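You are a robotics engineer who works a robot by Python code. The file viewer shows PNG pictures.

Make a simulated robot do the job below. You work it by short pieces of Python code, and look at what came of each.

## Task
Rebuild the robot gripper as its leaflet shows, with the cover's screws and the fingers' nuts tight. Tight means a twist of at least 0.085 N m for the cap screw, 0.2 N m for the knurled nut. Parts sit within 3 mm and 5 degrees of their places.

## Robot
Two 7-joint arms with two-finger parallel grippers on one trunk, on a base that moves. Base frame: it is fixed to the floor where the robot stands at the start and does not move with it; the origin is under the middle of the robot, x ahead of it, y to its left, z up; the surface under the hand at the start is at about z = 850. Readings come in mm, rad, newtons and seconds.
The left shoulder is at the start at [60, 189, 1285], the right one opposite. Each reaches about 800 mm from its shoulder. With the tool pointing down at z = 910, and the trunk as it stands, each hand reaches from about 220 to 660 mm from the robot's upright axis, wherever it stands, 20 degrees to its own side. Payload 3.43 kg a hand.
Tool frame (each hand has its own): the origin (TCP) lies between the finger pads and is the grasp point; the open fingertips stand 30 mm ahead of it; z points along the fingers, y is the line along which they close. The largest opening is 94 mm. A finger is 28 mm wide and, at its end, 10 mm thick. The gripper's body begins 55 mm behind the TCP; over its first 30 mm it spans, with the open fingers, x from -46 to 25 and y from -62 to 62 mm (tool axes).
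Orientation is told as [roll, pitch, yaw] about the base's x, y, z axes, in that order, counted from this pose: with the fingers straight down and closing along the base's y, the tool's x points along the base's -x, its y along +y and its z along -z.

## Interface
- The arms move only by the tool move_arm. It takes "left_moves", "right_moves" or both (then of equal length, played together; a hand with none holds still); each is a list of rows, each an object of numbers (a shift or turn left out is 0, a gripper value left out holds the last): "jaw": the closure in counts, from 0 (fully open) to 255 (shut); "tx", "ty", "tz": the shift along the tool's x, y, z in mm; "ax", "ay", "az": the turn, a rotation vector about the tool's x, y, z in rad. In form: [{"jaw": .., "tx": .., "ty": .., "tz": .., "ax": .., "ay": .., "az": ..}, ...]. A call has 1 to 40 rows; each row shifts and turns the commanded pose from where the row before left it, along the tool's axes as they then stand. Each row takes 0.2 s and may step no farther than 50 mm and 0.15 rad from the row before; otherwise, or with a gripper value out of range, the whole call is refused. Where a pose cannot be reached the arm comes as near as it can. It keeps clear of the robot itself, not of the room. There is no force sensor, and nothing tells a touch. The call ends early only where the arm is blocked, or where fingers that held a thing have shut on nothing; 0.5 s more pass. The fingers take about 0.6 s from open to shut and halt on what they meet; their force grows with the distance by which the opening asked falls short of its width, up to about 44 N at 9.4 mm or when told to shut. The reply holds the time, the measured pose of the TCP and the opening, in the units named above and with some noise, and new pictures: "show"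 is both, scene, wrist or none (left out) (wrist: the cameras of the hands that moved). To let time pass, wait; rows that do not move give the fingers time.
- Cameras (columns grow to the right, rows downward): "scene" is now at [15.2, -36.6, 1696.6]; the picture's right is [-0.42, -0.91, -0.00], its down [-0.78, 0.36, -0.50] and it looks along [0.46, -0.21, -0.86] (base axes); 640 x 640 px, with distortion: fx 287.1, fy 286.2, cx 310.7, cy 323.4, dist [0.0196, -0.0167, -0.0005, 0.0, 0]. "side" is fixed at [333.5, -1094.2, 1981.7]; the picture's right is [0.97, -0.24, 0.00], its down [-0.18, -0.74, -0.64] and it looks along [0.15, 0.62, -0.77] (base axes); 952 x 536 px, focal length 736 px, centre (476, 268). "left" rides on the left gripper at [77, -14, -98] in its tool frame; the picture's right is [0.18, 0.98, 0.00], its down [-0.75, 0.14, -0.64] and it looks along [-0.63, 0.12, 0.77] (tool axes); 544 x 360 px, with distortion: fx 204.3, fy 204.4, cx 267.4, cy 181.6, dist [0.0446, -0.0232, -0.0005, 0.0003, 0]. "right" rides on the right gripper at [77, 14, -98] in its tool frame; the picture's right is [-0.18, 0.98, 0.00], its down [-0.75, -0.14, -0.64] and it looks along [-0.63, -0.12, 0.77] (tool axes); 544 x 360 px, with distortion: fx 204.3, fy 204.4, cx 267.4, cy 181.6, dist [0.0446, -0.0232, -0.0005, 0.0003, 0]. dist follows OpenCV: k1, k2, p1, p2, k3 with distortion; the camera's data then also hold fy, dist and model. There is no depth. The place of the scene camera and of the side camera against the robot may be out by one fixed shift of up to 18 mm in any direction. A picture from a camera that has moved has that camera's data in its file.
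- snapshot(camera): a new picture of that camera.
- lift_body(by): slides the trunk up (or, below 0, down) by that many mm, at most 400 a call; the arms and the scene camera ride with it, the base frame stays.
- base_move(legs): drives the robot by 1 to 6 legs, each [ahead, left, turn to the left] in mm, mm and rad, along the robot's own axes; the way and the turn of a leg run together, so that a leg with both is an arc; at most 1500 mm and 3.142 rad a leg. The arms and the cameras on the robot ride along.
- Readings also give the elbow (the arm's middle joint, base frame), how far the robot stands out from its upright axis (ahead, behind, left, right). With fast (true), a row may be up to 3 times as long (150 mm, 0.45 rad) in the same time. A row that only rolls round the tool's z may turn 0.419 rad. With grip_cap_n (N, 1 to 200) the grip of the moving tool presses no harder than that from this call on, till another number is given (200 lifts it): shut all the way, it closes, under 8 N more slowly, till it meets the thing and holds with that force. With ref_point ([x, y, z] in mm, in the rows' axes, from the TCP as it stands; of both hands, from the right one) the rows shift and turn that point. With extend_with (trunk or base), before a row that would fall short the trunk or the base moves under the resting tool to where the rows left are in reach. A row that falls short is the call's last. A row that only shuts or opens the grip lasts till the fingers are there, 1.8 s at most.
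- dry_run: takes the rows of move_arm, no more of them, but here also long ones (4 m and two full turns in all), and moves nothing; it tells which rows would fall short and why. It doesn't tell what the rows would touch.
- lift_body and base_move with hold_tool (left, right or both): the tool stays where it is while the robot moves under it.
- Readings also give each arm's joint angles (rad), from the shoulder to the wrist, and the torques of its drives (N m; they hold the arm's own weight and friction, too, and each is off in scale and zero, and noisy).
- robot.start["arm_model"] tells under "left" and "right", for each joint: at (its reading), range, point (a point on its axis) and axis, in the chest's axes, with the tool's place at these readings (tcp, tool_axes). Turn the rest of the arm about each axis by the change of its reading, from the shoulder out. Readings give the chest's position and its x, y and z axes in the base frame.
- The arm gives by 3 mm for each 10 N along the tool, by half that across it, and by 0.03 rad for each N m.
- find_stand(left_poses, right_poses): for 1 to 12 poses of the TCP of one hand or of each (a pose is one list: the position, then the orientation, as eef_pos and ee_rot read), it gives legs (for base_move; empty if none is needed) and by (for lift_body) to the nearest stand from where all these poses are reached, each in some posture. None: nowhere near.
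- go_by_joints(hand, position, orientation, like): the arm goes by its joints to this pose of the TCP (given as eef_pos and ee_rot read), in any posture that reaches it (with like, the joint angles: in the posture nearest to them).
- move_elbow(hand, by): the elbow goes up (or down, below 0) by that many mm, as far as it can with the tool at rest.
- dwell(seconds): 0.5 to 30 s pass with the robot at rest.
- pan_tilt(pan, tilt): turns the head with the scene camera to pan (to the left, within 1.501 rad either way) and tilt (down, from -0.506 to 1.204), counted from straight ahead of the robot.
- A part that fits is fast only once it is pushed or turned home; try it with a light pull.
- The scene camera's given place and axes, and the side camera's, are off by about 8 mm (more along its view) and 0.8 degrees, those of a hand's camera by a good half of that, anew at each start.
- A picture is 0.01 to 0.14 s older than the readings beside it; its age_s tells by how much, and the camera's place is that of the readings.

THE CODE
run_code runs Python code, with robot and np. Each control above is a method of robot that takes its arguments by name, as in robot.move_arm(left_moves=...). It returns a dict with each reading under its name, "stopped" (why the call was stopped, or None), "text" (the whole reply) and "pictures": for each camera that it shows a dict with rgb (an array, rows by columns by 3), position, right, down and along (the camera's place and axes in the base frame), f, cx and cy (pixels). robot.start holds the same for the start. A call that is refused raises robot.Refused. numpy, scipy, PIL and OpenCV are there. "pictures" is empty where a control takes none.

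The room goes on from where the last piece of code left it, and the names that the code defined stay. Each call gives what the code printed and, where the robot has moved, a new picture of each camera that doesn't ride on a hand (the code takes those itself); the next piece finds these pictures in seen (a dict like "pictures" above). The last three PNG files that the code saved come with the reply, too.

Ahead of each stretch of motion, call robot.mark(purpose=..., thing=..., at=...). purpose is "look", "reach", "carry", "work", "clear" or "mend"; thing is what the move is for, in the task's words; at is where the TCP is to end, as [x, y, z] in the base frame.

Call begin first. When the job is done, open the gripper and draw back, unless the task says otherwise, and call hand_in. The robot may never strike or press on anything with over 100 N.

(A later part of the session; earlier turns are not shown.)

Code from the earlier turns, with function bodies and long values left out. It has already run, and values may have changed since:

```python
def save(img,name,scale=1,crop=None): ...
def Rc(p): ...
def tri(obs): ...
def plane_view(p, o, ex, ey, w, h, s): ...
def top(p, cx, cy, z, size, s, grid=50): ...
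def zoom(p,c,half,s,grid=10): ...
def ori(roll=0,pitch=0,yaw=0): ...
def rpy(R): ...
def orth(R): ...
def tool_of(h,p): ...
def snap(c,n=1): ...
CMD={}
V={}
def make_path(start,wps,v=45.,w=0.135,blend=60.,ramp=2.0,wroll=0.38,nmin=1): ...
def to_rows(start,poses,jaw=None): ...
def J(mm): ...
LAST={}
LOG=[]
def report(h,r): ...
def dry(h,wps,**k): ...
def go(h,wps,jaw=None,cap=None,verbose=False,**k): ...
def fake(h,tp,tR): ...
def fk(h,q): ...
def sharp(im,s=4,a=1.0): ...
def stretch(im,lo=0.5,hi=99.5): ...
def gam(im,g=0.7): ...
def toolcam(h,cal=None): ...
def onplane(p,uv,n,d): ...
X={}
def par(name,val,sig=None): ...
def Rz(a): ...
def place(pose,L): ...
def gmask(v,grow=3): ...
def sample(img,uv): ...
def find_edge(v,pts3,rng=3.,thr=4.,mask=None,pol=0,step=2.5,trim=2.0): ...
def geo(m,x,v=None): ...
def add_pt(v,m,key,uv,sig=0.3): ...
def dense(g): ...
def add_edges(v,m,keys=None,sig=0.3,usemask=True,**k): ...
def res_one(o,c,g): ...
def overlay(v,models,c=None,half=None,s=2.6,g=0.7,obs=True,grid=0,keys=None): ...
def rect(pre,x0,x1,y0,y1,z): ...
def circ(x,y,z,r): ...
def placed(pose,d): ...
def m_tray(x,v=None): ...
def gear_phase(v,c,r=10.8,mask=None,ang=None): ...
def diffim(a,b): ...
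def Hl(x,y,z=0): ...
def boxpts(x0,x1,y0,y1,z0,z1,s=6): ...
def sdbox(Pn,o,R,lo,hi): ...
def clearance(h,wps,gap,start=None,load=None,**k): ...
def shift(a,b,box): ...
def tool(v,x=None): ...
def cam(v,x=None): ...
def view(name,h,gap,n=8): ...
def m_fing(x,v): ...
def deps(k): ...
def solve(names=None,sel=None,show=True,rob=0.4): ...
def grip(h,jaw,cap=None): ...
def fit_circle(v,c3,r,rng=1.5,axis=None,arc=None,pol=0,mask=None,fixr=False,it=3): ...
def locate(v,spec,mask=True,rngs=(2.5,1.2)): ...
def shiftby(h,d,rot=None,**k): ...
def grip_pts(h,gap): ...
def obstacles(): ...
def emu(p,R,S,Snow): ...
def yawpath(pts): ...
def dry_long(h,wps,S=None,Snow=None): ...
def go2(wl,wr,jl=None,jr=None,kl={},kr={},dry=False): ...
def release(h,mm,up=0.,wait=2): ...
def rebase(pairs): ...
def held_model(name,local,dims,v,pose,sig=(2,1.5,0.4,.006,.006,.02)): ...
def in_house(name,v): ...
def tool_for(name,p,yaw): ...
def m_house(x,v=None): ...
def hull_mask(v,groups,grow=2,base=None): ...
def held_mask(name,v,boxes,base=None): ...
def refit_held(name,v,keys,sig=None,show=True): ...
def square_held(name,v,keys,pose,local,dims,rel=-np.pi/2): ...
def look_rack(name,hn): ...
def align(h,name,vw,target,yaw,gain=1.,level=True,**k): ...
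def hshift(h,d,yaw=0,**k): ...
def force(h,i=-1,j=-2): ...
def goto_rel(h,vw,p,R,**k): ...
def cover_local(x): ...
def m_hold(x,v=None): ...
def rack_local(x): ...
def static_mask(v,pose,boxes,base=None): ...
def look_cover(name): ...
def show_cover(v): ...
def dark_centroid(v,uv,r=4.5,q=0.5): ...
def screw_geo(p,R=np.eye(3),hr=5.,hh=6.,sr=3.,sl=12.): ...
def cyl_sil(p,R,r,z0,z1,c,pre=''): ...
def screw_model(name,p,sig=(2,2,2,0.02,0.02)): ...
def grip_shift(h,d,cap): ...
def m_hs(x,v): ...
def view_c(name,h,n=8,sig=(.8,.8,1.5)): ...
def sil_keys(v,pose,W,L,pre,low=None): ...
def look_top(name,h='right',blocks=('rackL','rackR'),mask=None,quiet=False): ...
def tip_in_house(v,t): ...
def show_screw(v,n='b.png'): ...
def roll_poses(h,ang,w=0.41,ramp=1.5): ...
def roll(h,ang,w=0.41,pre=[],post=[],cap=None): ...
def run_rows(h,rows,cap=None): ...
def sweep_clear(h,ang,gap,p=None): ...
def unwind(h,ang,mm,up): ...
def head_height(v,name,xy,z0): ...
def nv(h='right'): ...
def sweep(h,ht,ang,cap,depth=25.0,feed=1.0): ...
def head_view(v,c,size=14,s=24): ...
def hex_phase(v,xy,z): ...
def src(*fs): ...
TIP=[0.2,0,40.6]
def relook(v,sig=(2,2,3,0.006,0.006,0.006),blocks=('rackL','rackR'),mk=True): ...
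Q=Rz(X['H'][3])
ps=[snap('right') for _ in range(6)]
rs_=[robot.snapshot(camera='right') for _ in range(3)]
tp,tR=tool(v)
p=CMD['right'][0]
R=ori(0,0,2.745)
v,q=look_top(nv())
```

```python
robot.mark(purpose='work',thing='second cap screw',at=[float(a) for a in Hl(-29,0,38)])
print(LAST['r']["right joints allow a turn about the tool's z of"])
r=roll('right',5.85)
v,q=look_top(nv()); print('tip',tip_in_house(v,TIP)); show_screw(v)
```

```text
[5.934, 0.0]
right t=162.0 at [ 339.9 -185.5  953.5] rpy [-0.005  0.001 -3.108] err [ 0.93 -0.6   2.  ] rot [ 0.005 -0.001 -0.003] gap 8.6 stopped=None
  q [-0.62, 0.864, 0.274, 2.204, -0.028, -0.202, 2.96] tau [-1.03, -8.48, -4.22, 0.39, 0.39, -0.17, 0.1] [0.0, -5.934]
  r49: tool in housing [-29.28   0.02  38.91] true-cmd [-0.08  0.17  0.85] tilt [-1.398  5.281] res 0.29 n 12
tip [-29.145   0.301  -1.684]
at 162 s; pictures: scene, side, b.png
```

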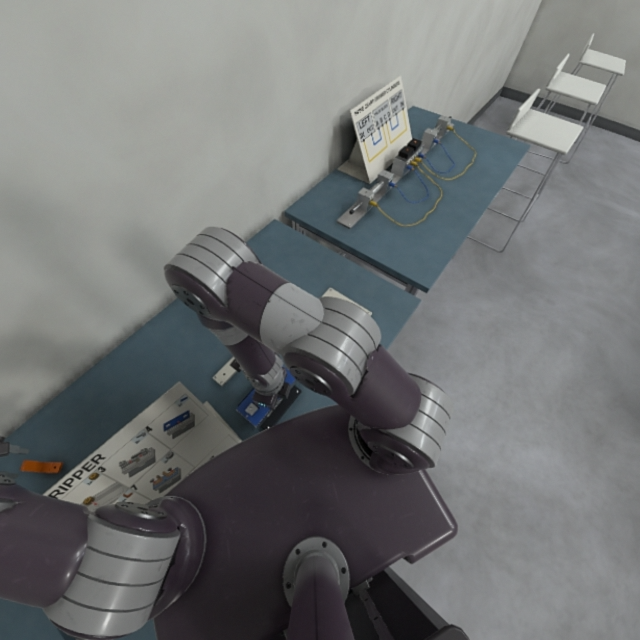

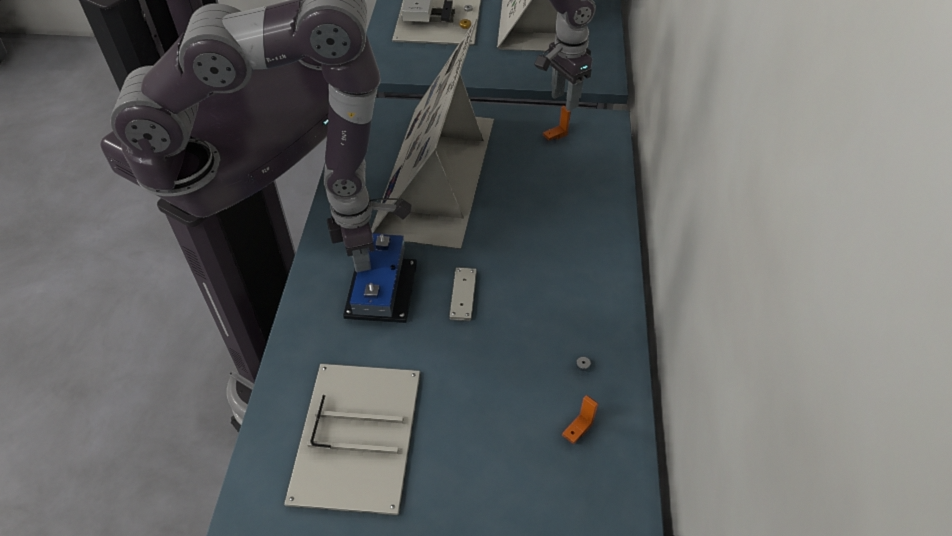

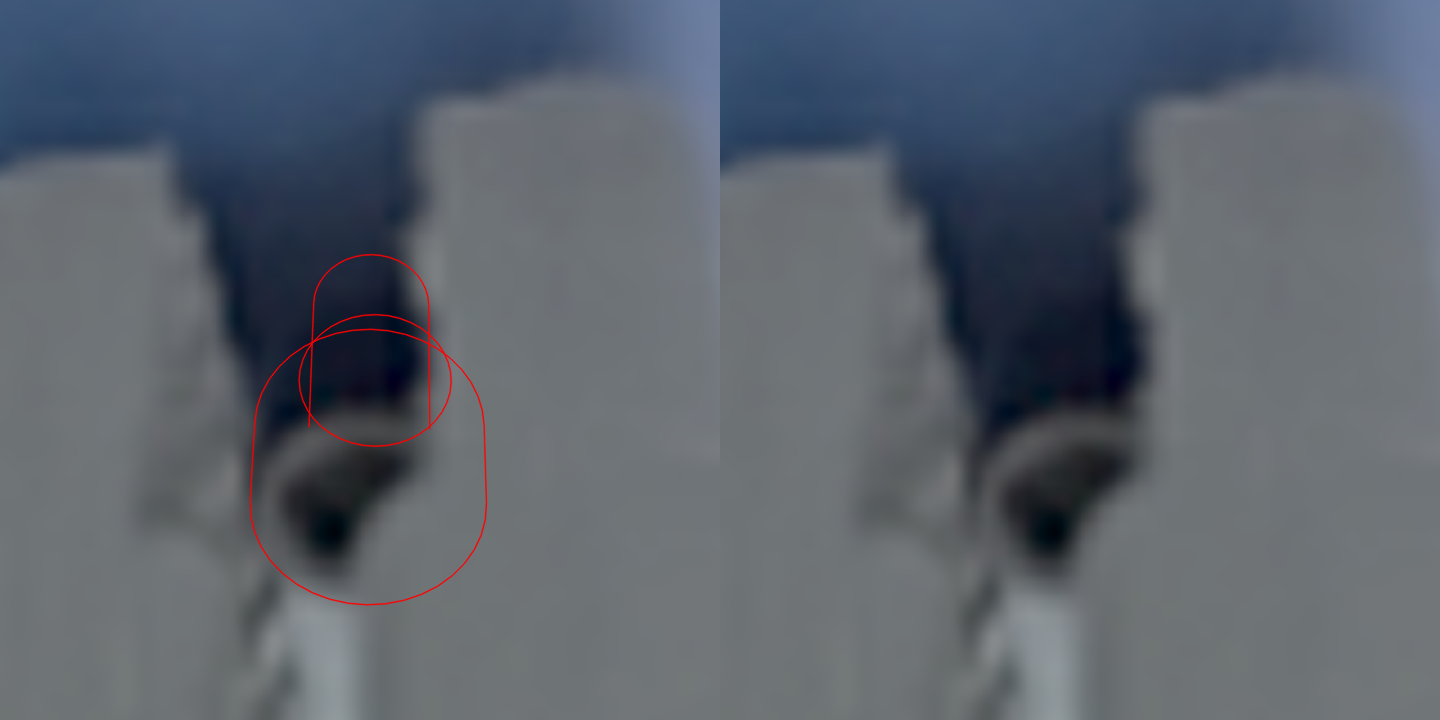

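```python
def cz(): return (Q.T@(CMD['right'][0]-X['H'][:3])).round(2)
unwind('right',5.85,17,1.0)
v,q=look_top(nv()); hq,ht=head_height(v,'sN',(-29.0,0),14.8); print(cz())
```

```text
right t=166.0 at [ 339.4 -186.1  953.6] rpy [ 0.003 -0.001  2.748] err [ 0.43 -1.23  1.12] rot [-0.003  0.002  0.004] gap 16.6 stopped=None
  q [-0.627, 0.754, 0.457, 2.091, 0.014, -0.164, -2.93] tau [-1.85, -9.08, -4.45, 0.66, 0.29, -0.13, 0.14] [5.934, 0.0]
  r50: tool in housing [-28.33   0.22  39.24] true-cmd [0.86 0.37 0.18] tilt [-1.605 -4.256] res 0.40 n 12
  head top in housing [-28.954   0.169  14.576] in tool [-0.582 -0.008 24.667]
[-29.19  -0.15  39.06]
at 166 s; pictures: scene, side, b.png
```

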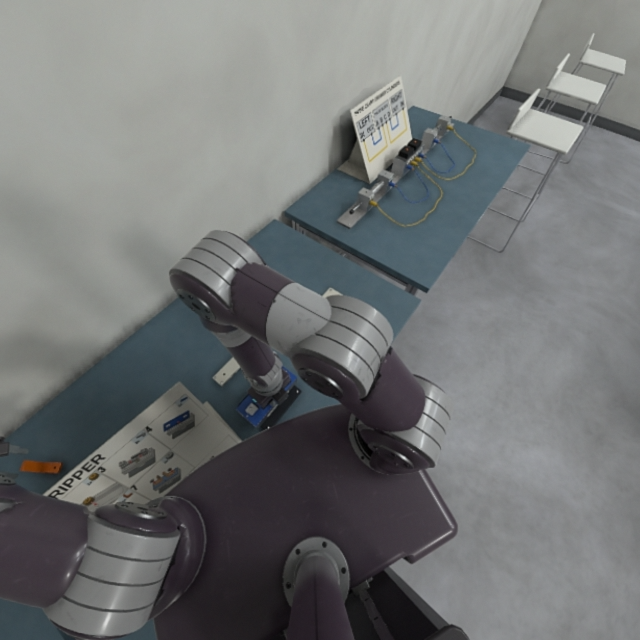

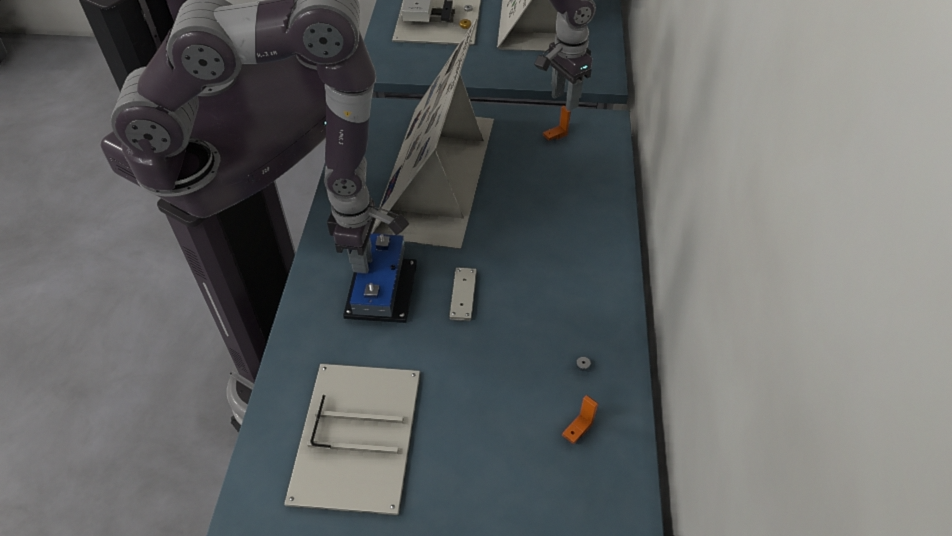

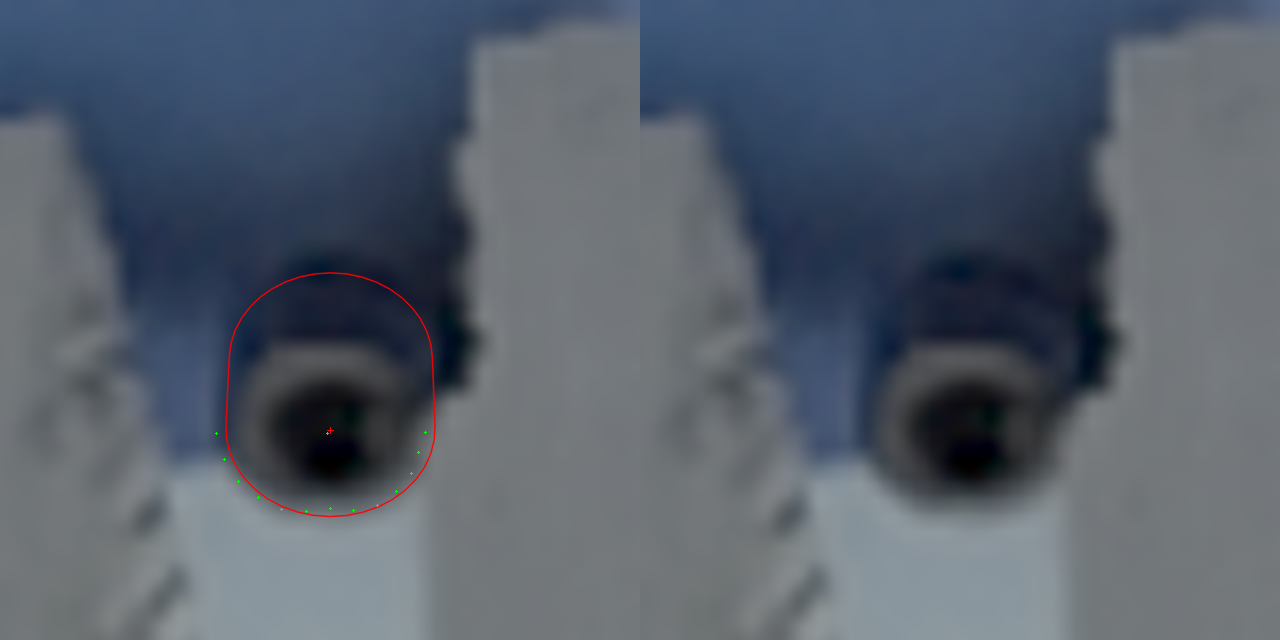

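```python
def stroke(h,ang,cap,feed,d=(0,0,0)):
    pre=([{'tx':float(d[0]),'ty':float(d[1]),'tz':float(d[2])}] if np.abs(d).max()>0.05 else [])+[{'jaw':255},{'tz':float(feed),'az':0.14}]
    return roll(h,ang-0.14,pre=pre,cap=cap)
z=14.6
for up in (0.2,0.6,0.7):
    r=stroke('right',5.85,30,0.7)
    if r['stopped'] or r['right_joint torques'][6]>0.22: break
    r=unwind('right',5.85,17,up)
    if r['stopped']: break
    z-=0.93
    v,q=look_top(nv()); hq,ht=head_height(v,'sN',(-29.0,0),z); print(cz())
    if abs(hq[2]-z)>0.9 or np.abs(ht[:2]).max()>1.3: break
```

```text
right t=170.3 at [ 339.7 -186.6  950.8] rpy [ 0.002  0.002 -3.11 ] err [ 0.73 -1.72 -1.04] rot [-0.002 -0.002 -0.005] gap 9.1 stopped=None
  q [-0.625, 0.763, 0.469, 2.082, 0.0, -0.175, 2.937] tau [-1.38, -9.85, -5.17, 0.01, 0.18, -0.28, 0.17] [0.0, -5.934]
right t=174.9 at [ 339.3 -186.5  952.2] rpy [-0.005  0.003  2.751] err [ 0.35 -1.59  0.16] rot [ 0.003 -0.004  0.006] gap 16.8 stopped=None
  q [-0.62, 0.661, 0.627, 1.984, -0.03, -0.138, -2.896] tau [-1.82, -8.33, -4.64, 0.47, 0.35, -0.15, 0.11] [5.934, 0.0]
  r51: tool in housing [-29.19  -0.3   38.87] true-cmd [ 0.01 -0.15  0.3 ] tilt [2.545 3.639] res 0.34 n 12
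  head top in housing [-28.969   0.115  13.953] in tool [ 0.13  -0.335 24.914]
[-29.19  -0.15  38.56]
right t=179.4 at [ 339.2 -184.8  951. ] rpy [-0.004 -0.004 -3.111] err [ 0.28  0.07 -0.33] rot [ 0.004  0.004 -0.005] gap 8.2 stopped=None
  q [-0.623, 0.703, 0.578, 2.004, -0.017, -0.143, 2.955] tau [-1.37, -9.36, -5.06, 0.18, 0.36, -0.39, 0.05] [0.0, -6.283]
right t=183.7 at [ 339.7 -185.7  951.4] rpy [-0.002 -0.001  2.752] err [ 0.79 -0.83 -0.49] rot [ 0.003 -0.     0.006] gap 17.4 stopped=None
  q [-0.621, 0.422, 1.014, 1.71, -0.222, -0.009, -2.704] tau [-1.77, -7.72, -5.25, 0.31, 0.36, 0.01, 0.12] [5.934, -2.793]
  r52: tool in housing [-29.06  -0.12  38.18] true-cmd [ 0.13  0.03 -0.28] tilt [-1.494  1.172] res 0.35 n 12
  head top in housing [-28.967   0.121  12.831] in tool [ 0.114 -0.225 25.35 ]
[-29.19  -0.15  38.46]
right t=188.1 at [ 338.6 -186.   952.3] rpy [-0.004 -0.001 -3.108] err [-0.29 -1.13  1.06] rot [ 0.004  0.001 -0.003] gap 8.8 stopped=None
  q [-0.621, 0.414, 1.011, 1.721, 2.4, 0.007, 0.534] tau [-1.39, -9.01, -5.84, -0.48, 0.2, -0.01, 0.06] [2.793, -6.283]
right t=192.4 at [ 340.9 -186.3  952. ] rpy [-0.003 -0.004  2.748] err [ 1.93 -1.37  0.08] rot [0.004 0.003 0.003] gap 16.9 stopped=None
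  q [-0.62, 0.428, 0.981, 1.738, -0.742, -0.007, -2.182] tau [-1.58, -7.91, -4.84, -0.13, 0.35, -0.1, 0.1] [6.283, -2.793]
  r53: tool in housing [-27.39   0.2   38.76] true-cmd [1.8  0.36 0.3 ] tilt [-4.613  2.671] res 0.28 n 12
  head top in housing [-28.968   0.116  11.759] in tool [-1.436  0.271 27.009]
[-29.19  -0.15  38.46]
at 192 s; pictures: scene, side, b.png
```

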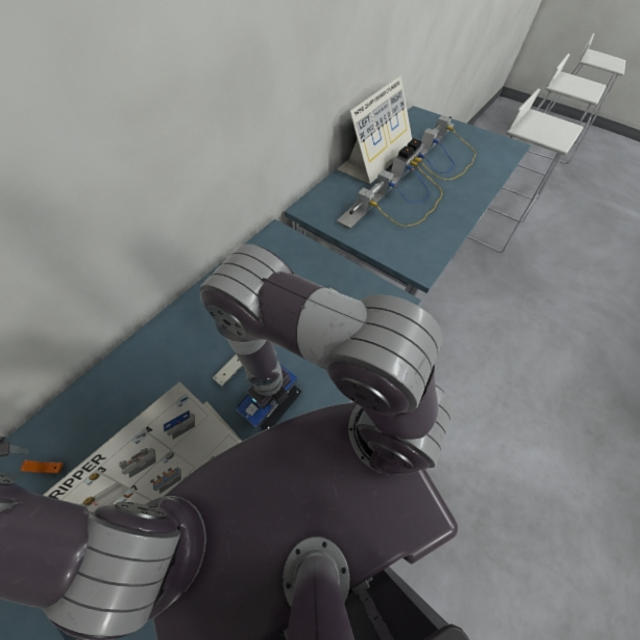

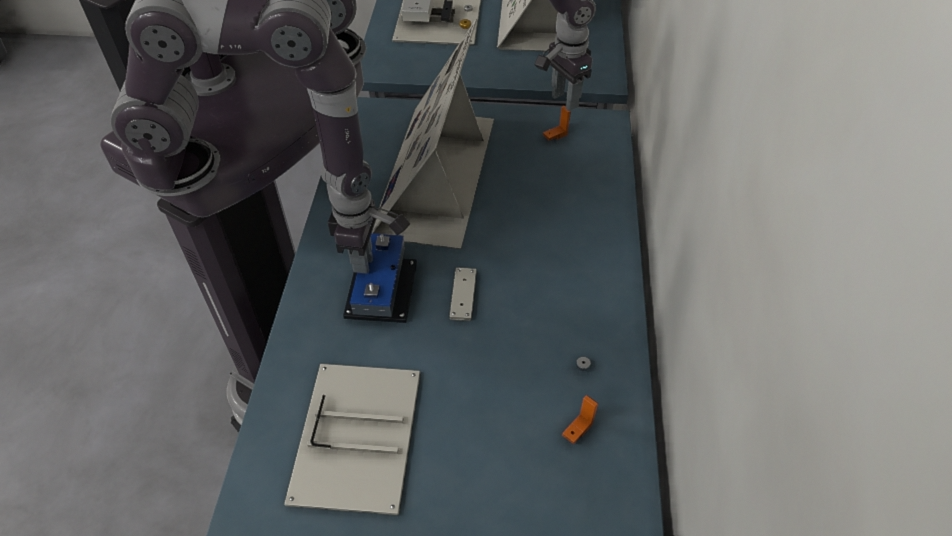

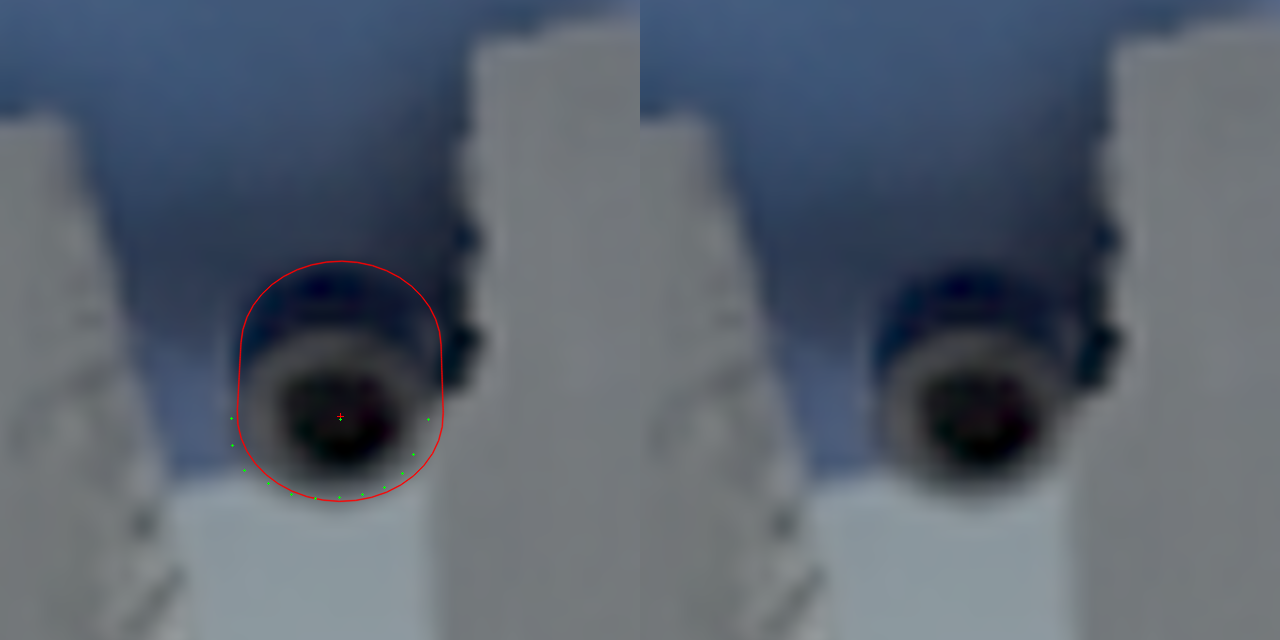

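```python
rows=[{'tx':-0.9,'ty':0.15,'tz':0.3,'az':-0.14}]+[{'az':float(a)} for a in roll_poses('right',-1.6)]+[{'jaw':255},{'tz':0.8,'az':0.14}]+[{'az':float(a)} for a in roll_poses('right',7.2)]
r=run_rows('right',rows,cap=200)
v,q=look_top(nv()); print(cz())
```

```text
right t=198.8 at [ 339.8 -185.5  949.9] rpy [-0.001 -0.003 -2.861] err [ 1.81 -0.76 -0.86] rot [ 0.     0.003 -0.006] gap 8.1 stopped=None
  q [-0.627, 0.407, 1.033, 1.702, 1.745, 0.0, 0.948] tau [-2.43, -6.72, -4.9, 0.39, 0.25, 0.25, 0.07] [3.142, -6.283]
  r54: tool in housing [-29.89   0.32  36.88] true-cmd [ 0.22  0.55 -0.48] tilt [-3.134  0.451] res 0.34 n 11
[-30.1   -0.23  37.36]
at 199 s; pictures: scene, side
```

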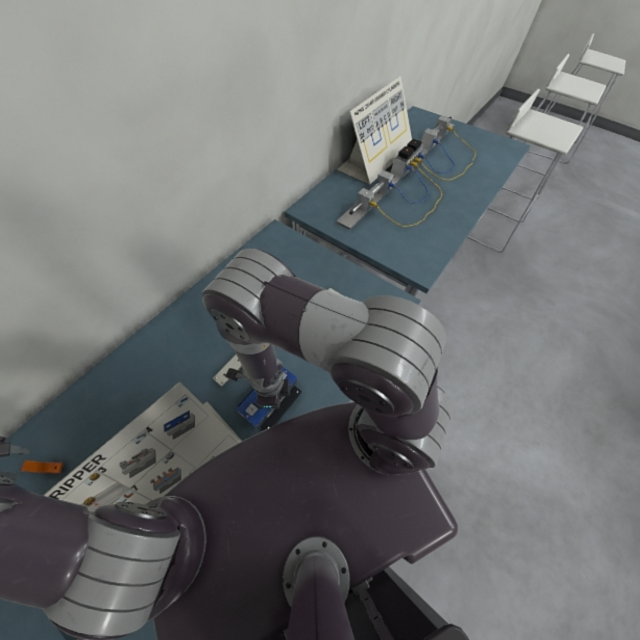

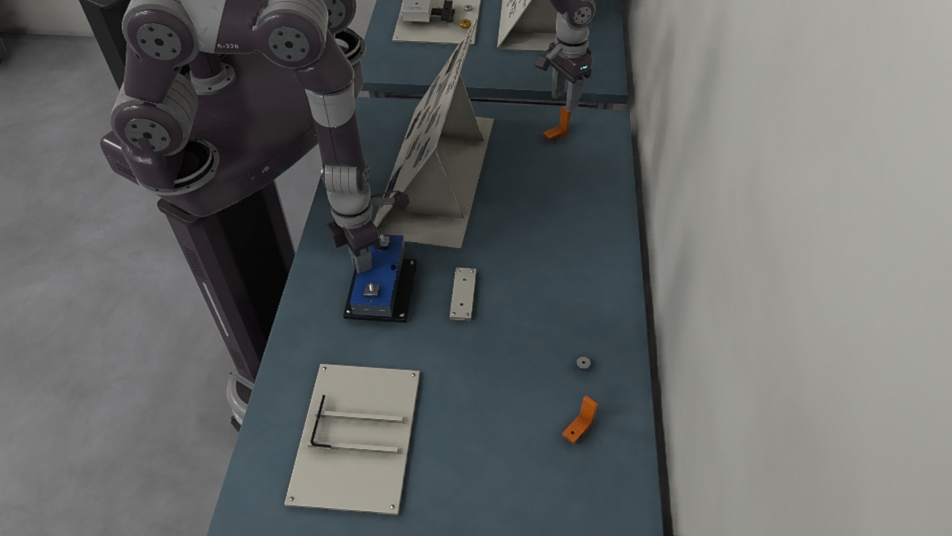

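```python
for a in (1.0,0.8,0.6,0.6):
    r=roll('right',a)
    v,q=look_top(nv())
    t=r['right_joint torques']; tw=(2*(t[6]-0.09)+(t[4]-0.26))/3; print('twist',tw)
    if r['stopped'] or tw>0.17: break
```

```text
right t=200.0 at [ 338.7 -185.4  951.2] rpy [-0.     0.     2.432] err [ 0.68 -0.73  0.4 ] rot [ 0.    -0.     0.004] gap 8.1 stopped=None
  q [-0.628, 0.394, 1.051, 1.693, 2.224, -0.002, 1.461] tau [-2.26, -8.12, -5.59, -0.28, 0.44, 0.3, 0.21] [2.094, -6.283]
  r55: tool in housing [-29.45   0.32  37.08] true-cmd [ 0.66  0.55 -0.28] tilt [-0.18  0.95] res 0.37 n 12
twist 0.13999999999999999
right t=201.0 at [ 338.8 -184.   950.3] rpy [-0.001 -0.006  1.63 ] err [ 0.81  0.68 -0.51] rot [ 0.006 -0.001  0.001] gap 8.6 stopped=None
  q [-0.621, 0.414, 1.023, 1.71, 2.609, 0.009, 1.871] tau [-1.89, -6.99, -4.81, 0.29, 0.32, -0.13, 0.13] [1.396, -6.283]
  r56: tool in housing [-29.22   0.13  37.56] true-cmd [0.89 0.36 0.19] tilt [-0.73   7.994] res 0.25 n 9
twist 0.04666666666666667
right t=201.9 at [ 338.9 -185.2  951. ] rpy [-0.004 -0.006  1.036] err [ 0.87 -0.48  0.23] rot [ 0.003 -0.006  0.008] gap 8.7 stopped=None
  q [-0.623, 0.407, 1.03, 1.712, 2.88, 0.016, 2.194] tau [-1.73, -7.28, -4.5, 0.63, 0.38, -0.44, 0.26] [0.698, -6.283]
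  r57: tool in housing [-28.19   0.71  36.71] true-cmd [ 1.92  0.94 -0.66] tilt [4.913 5.136] res 0.27 n 7
twist 0.15333333333333335
right t=202.8 at [ 340.3 -185.2  951. ] rpy [-0.004 -0.002  0.429] err [ 2.27 -0.46  0.23] rot [-0.003 -0.004  0.001] gap 8.1 stopped=None
  q [-0.628, 0.379, 1.072, 1.679, 2.878, -0.005, 2.808] tau [-1.84, -6.88, -4.86, 0.72, 0.3, -0.18, 0.12] [0.175, -6.283]
  r58: tool in housing [-27.78   1.26  37.71] true-cmd [2.32 1.49 0.35] tilt [ 4.297 -1.935] res 0.33 n 10
twist 0.033333333333333326
at 203 s; pictures: scene, side
```

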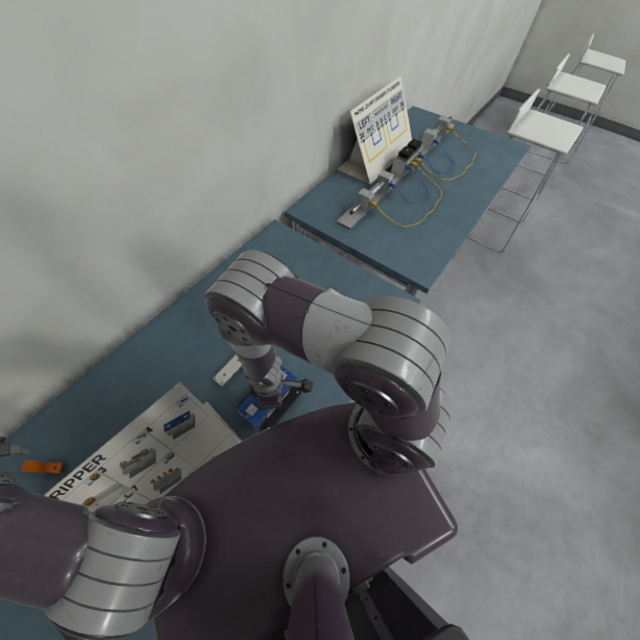

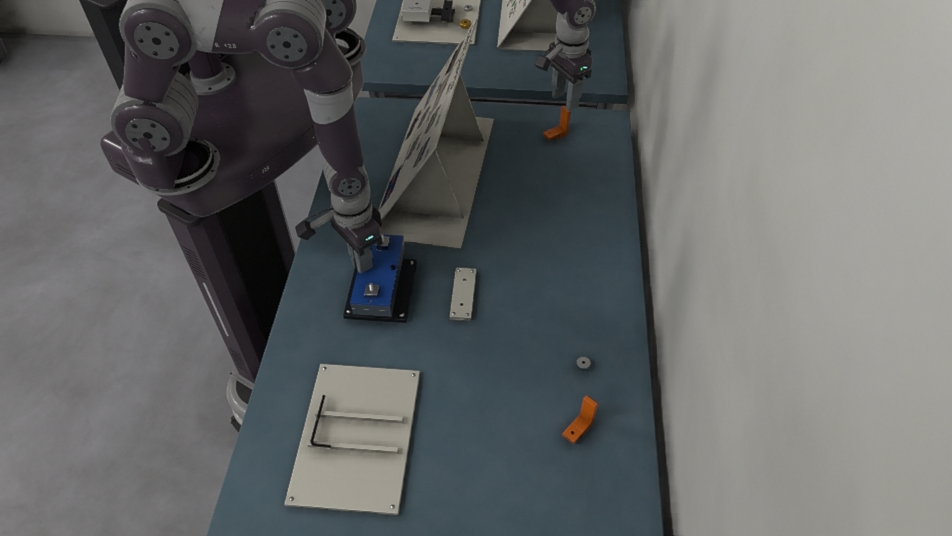

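```python
r=roll('right',-6.2,pre=[{'jaw':J(17)},{'tz':0.}])
v,q=look_top(nv()); hq,ht=head_height(v,'sN',(-29.0,0),10.4); print(cz())
save(overlay(v,['coverOn','rackL','rackR'],keys=['o','b']),'a.png')
```

```text
right t=207.3 at [ 340.2 -185.1  950.4] rpy [ 0.001 -0.001  0.354] err [ 2.18 -0.43 -0.35] rot [ 0.002 -0.     0.009] gap 17.2 stopped=None
  q [-0.623, 0.419, 1.014, 1.717, -0.222, -0.009, -0.305] tau [-1.79, -7.83, -4.79, -0.06, 0.37, 0.02, 0.15] [6.283, -5.236]
  r59: tool in housing [-29.02  -0.05  37.21] true-cmd [ 1.09  0.18 -0.15] tilt [-0.298  3.376] res 0.30 n 10
  head top in housing [-29.014   0.021  10.986] in tool [-0.001 -0.019 26.227]
[-30.1   -0.23  37.36]
at 207 s; pictures: scene, side, b.png, a.png
```

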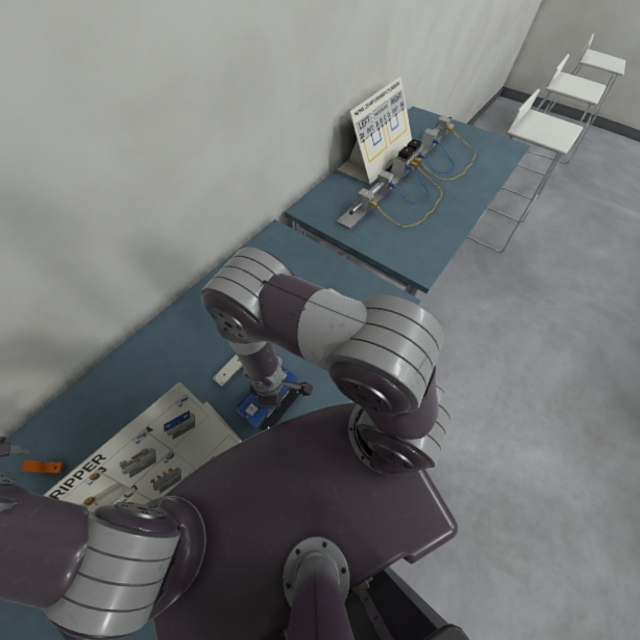

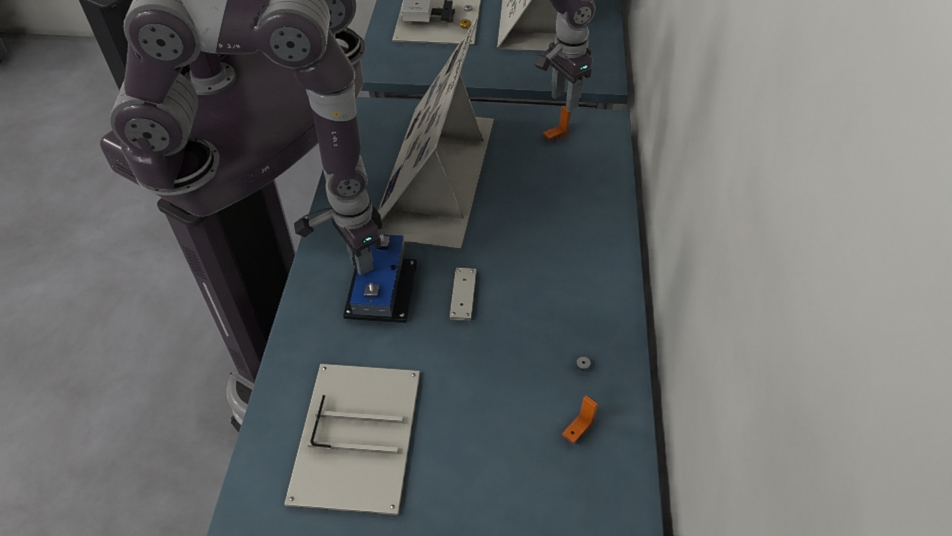

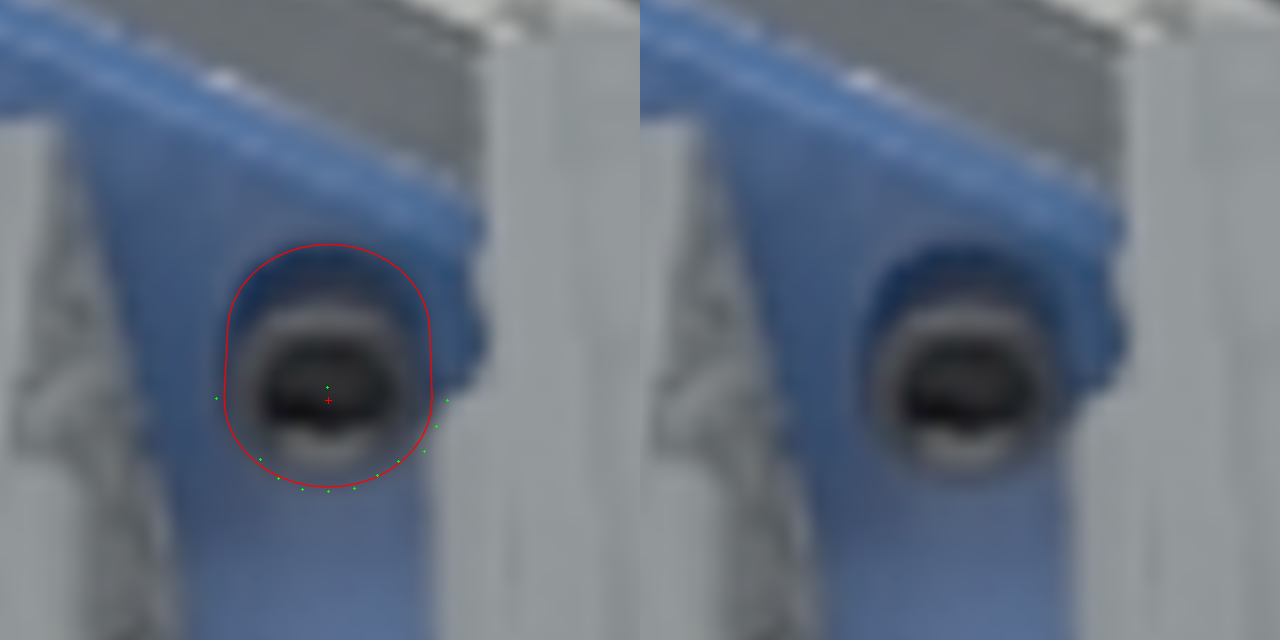

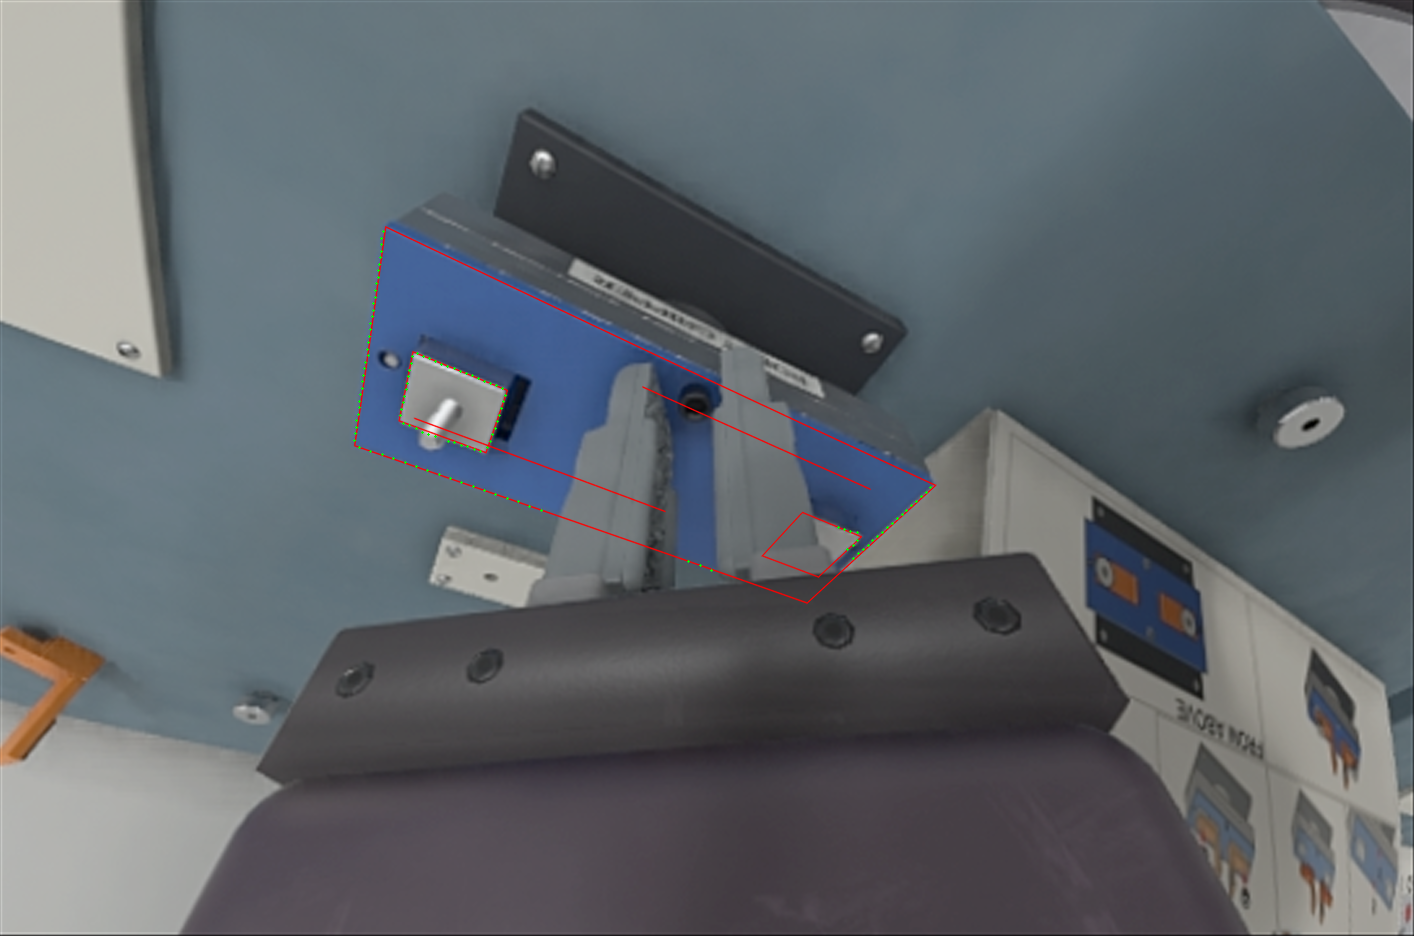

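```python
idle=np.array([l[5] for l in LOG if l[0]=='right' and l[6]>16 and l[1]>80]); print(len(idle),idle[:,4].mean(),idle[:,4].std(),idle[:,6].mean(),idle[:,6].std())
B5,B7=idle[:,4].mean(),idle[:,6].mean()
r=roll('right',0.2,pre=[{'jaw':255}],cap=200)
tws=[]
for i in range(4):
    t=r['right_joint torques']; tw=(3*(t[6]-B7)+(t[4]-B5))/4; print('twist',round(tw,3)); tws.append(tw)
    if r['stopped'] or tw>0.2 or i==3 or (i>0 and np.mean(tws[-2:])>0.16): break
    r=roll('right',0.2)
v,q=look_top(nv()); show_screw(v)
```

```text
14 0.28928571428571426 0.05812109104696672 0.09642857142857143 0.0355783125868922
right t=208.5 at [ 338.1 -184.7  951.2] rpy [ 0.002 -0.002  0.153] err [ 0.08 -0.05  0.45] rot [ 0.002 -0.002  0.008] gap 8.1 stopped=None
  q [-0.623, 0.429, 0.998, 1.731, -0.124, -0.021, -0.199] tau [-1.89, -7.67, -4.21, 0.67, 0.42, 0.25, 0.21] [6.109, -5.411]
twist 0.118
right t=209.0 at [ 339.2 -183.7  950.5] rpy [-0.     0.001 -0.044] err [ 1.17  0.99 -0.27] rot [-0.     0.001  0.011] gap 8.9 stopped=None
  q [-0.623, 0.445, 0.976, 1.744, -0.042, -0.023, -0.086] tau [-0.94, -7.82, -5.3, 0.22, 0.4, -0.08, 0.22] [5.934, -5.76]
twist 0.12
right t=209.5 at [ 339.6 -184.3  952.2] rpy [ 0.001  0.001 -0.253] err [1.59 0.36 1.36] rot [0.001 0.    0.002] gap 8.9 stopped=None
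  q [-0.623, 0.475, 0.937, 1.77, -0.024, -0.04, 0.106] tau [-0.99, -8.46, -5.13, -0.05, 0.37, -0.22, 0.21] [5.76, -5.934]
twist 0.105
right t=210.2 at [ 339.4 -185.   950.5] rpy [ 0.001 -0.004 -0.453] err [ 1.41 -0.29 -0.27] rot [-0.001 -0.004  0.002] gap 8.8 stopped=None
  q [-0.625, 0.482, 0.944, 1.761, -0.023, -0.049, 0.304] tau [-1.08, -8.51, -5.28, 0.38, 0.35, -0.17, 0.07] [5.585, -6.109]
twist -0.005
  r60: tool in housing [-28.2    0.12  37.  ] true-cmd [ 1.9   0.35 -0.36] tilt [3.958 0.826] res 0.14 n 11
at 210 s; pictures: scene, side, b.png
```

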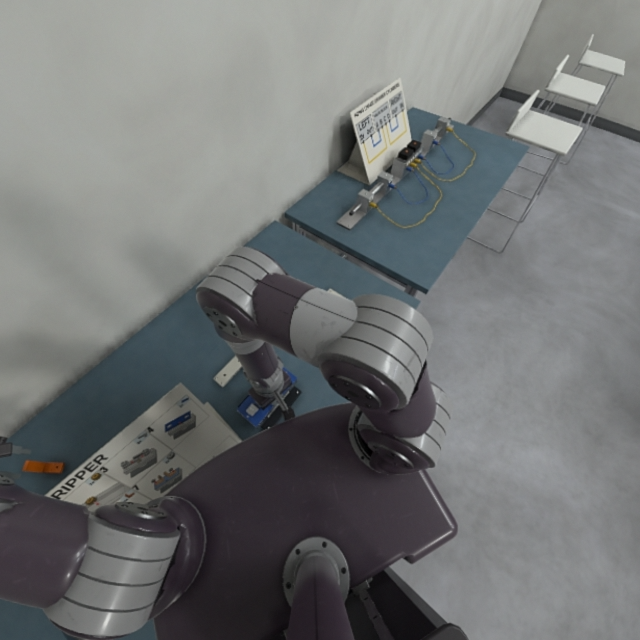

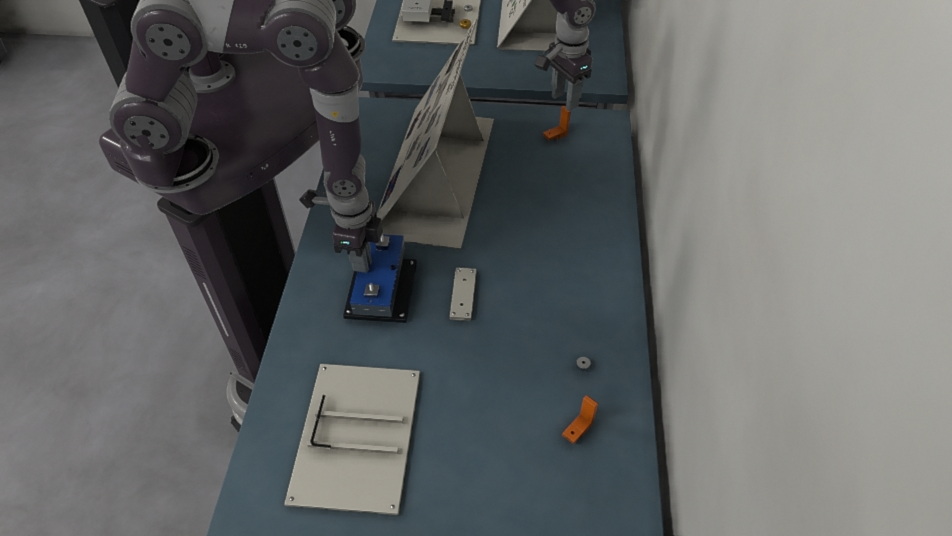

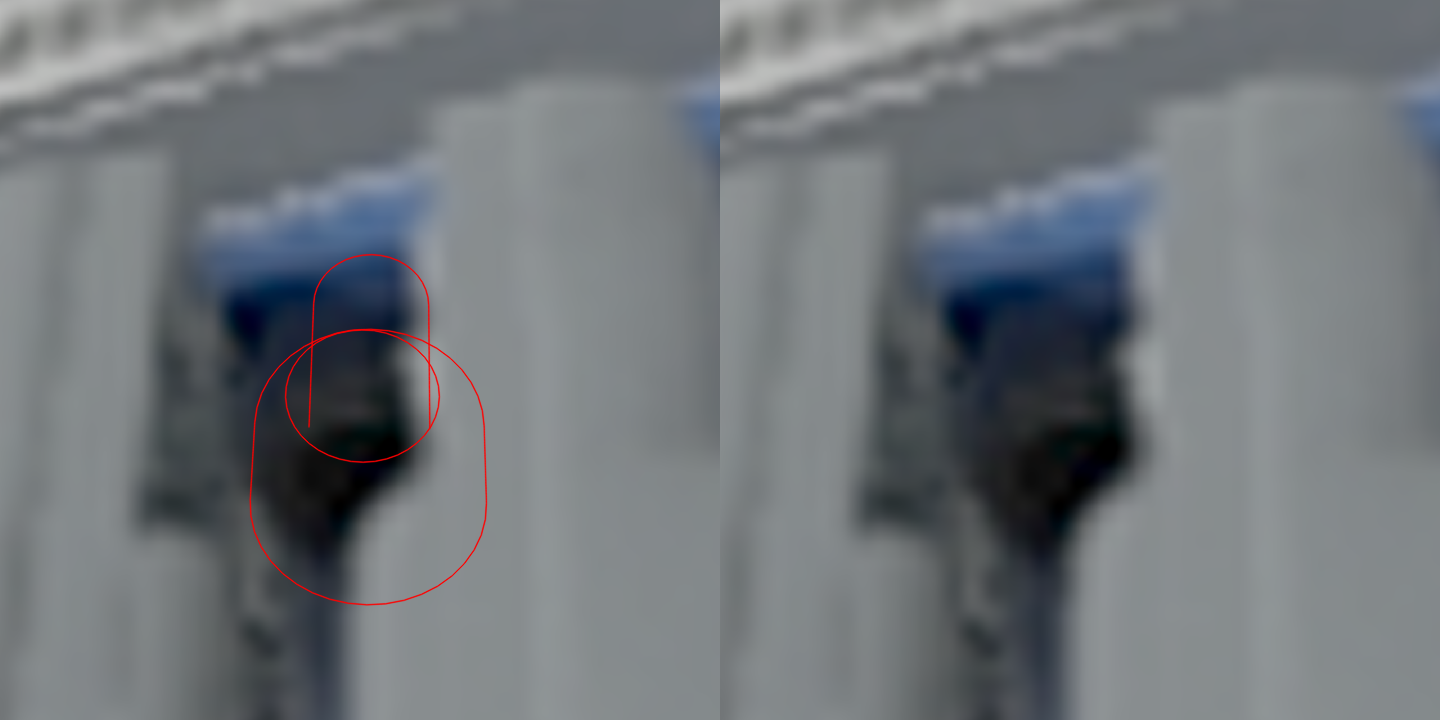

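```python
r=run_rows('right',[{'tz':-0.5,'az':0.14},{'tz':-0.5,'az':0.14},{'tz':-0.3,'az':0.14},{'az':0.12}])
def tw_of(r,h='right'):
    t=r[h+'_joint torques']; return round((3*(t[6]-B7)+(t[4]-B5))/4,3)
print('twist',tw_of(r))
r=robot.dwell(seconds=0.5); print(r['right_joint torques'],r['right_finger_gap'],tw_of(r)); report('right',r)
v,q=look_top(nv()); show_screw(v)
print([ (k,V[k]['cam'],np.round(V[k]['position']).tolist()) for k in V if V[k]['cam'] in('scene','side')])
```

```text
right t=211.7 at [ 340.  -185.7  951.8] rpy [ 0.004  0.001 -0.991] err [ 2.01 -1.01 -0.32] rot [ 0.003 -0.003  0.004] gap 8.5 stopped=None
  q [-0.621, 0.358, 1.129, 1.628, 0.185, 0.023, 0.632] tau [-1.76, -9.22, -6.1, -0.55, 0.24, -0.43, 0.14] [4.887, -6.283]
twist 0.02
[-1.3, -9.21, -6.57, -1.2, 0.31, -0.3, 0.07] 8.5 -0.015
right t=212.2 at [ 340.1 -185.7  951.8] rpy [ 0.004  0.001 -0.991] err [ 2.02 -0.99 -0.32] rot [ 0.003 -0.003  0.004] gap 8.5 stopped=None
  r61: tool in housing [-28.31  -0.01  37.09] true-cmd [ 1.8   0.22 -1.57] tilt [1.201 3.506] res 0.22 n 8
[('scene0', 'scene', [15.0, -37.0, 1697.0]), ('side0', 'side', [334.0, -1094.0, 1982.0]), ('scene1', 'scene', [16.0, -36.0, 1695.0]), ('side1', 'side', [334.0, -1094.0, 1982.0]), ('side2', 'side', [334.0, -1094.0, 1982.0]), ('scene2', 'scene', [16.0, -35.0, 1697.0]), ('side3', 'side', [334.0, -1094.0, 1982.0]), ('side4', 'side', [334.0, -1094.0, 1982.0]), ('scene4', 'scene', [17.0, -34.0, 1701.0]), ('sd', 'side', [334.0, -1094.0, 1982.0])]
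at 212 s; pictures: scene, side, b.png
```

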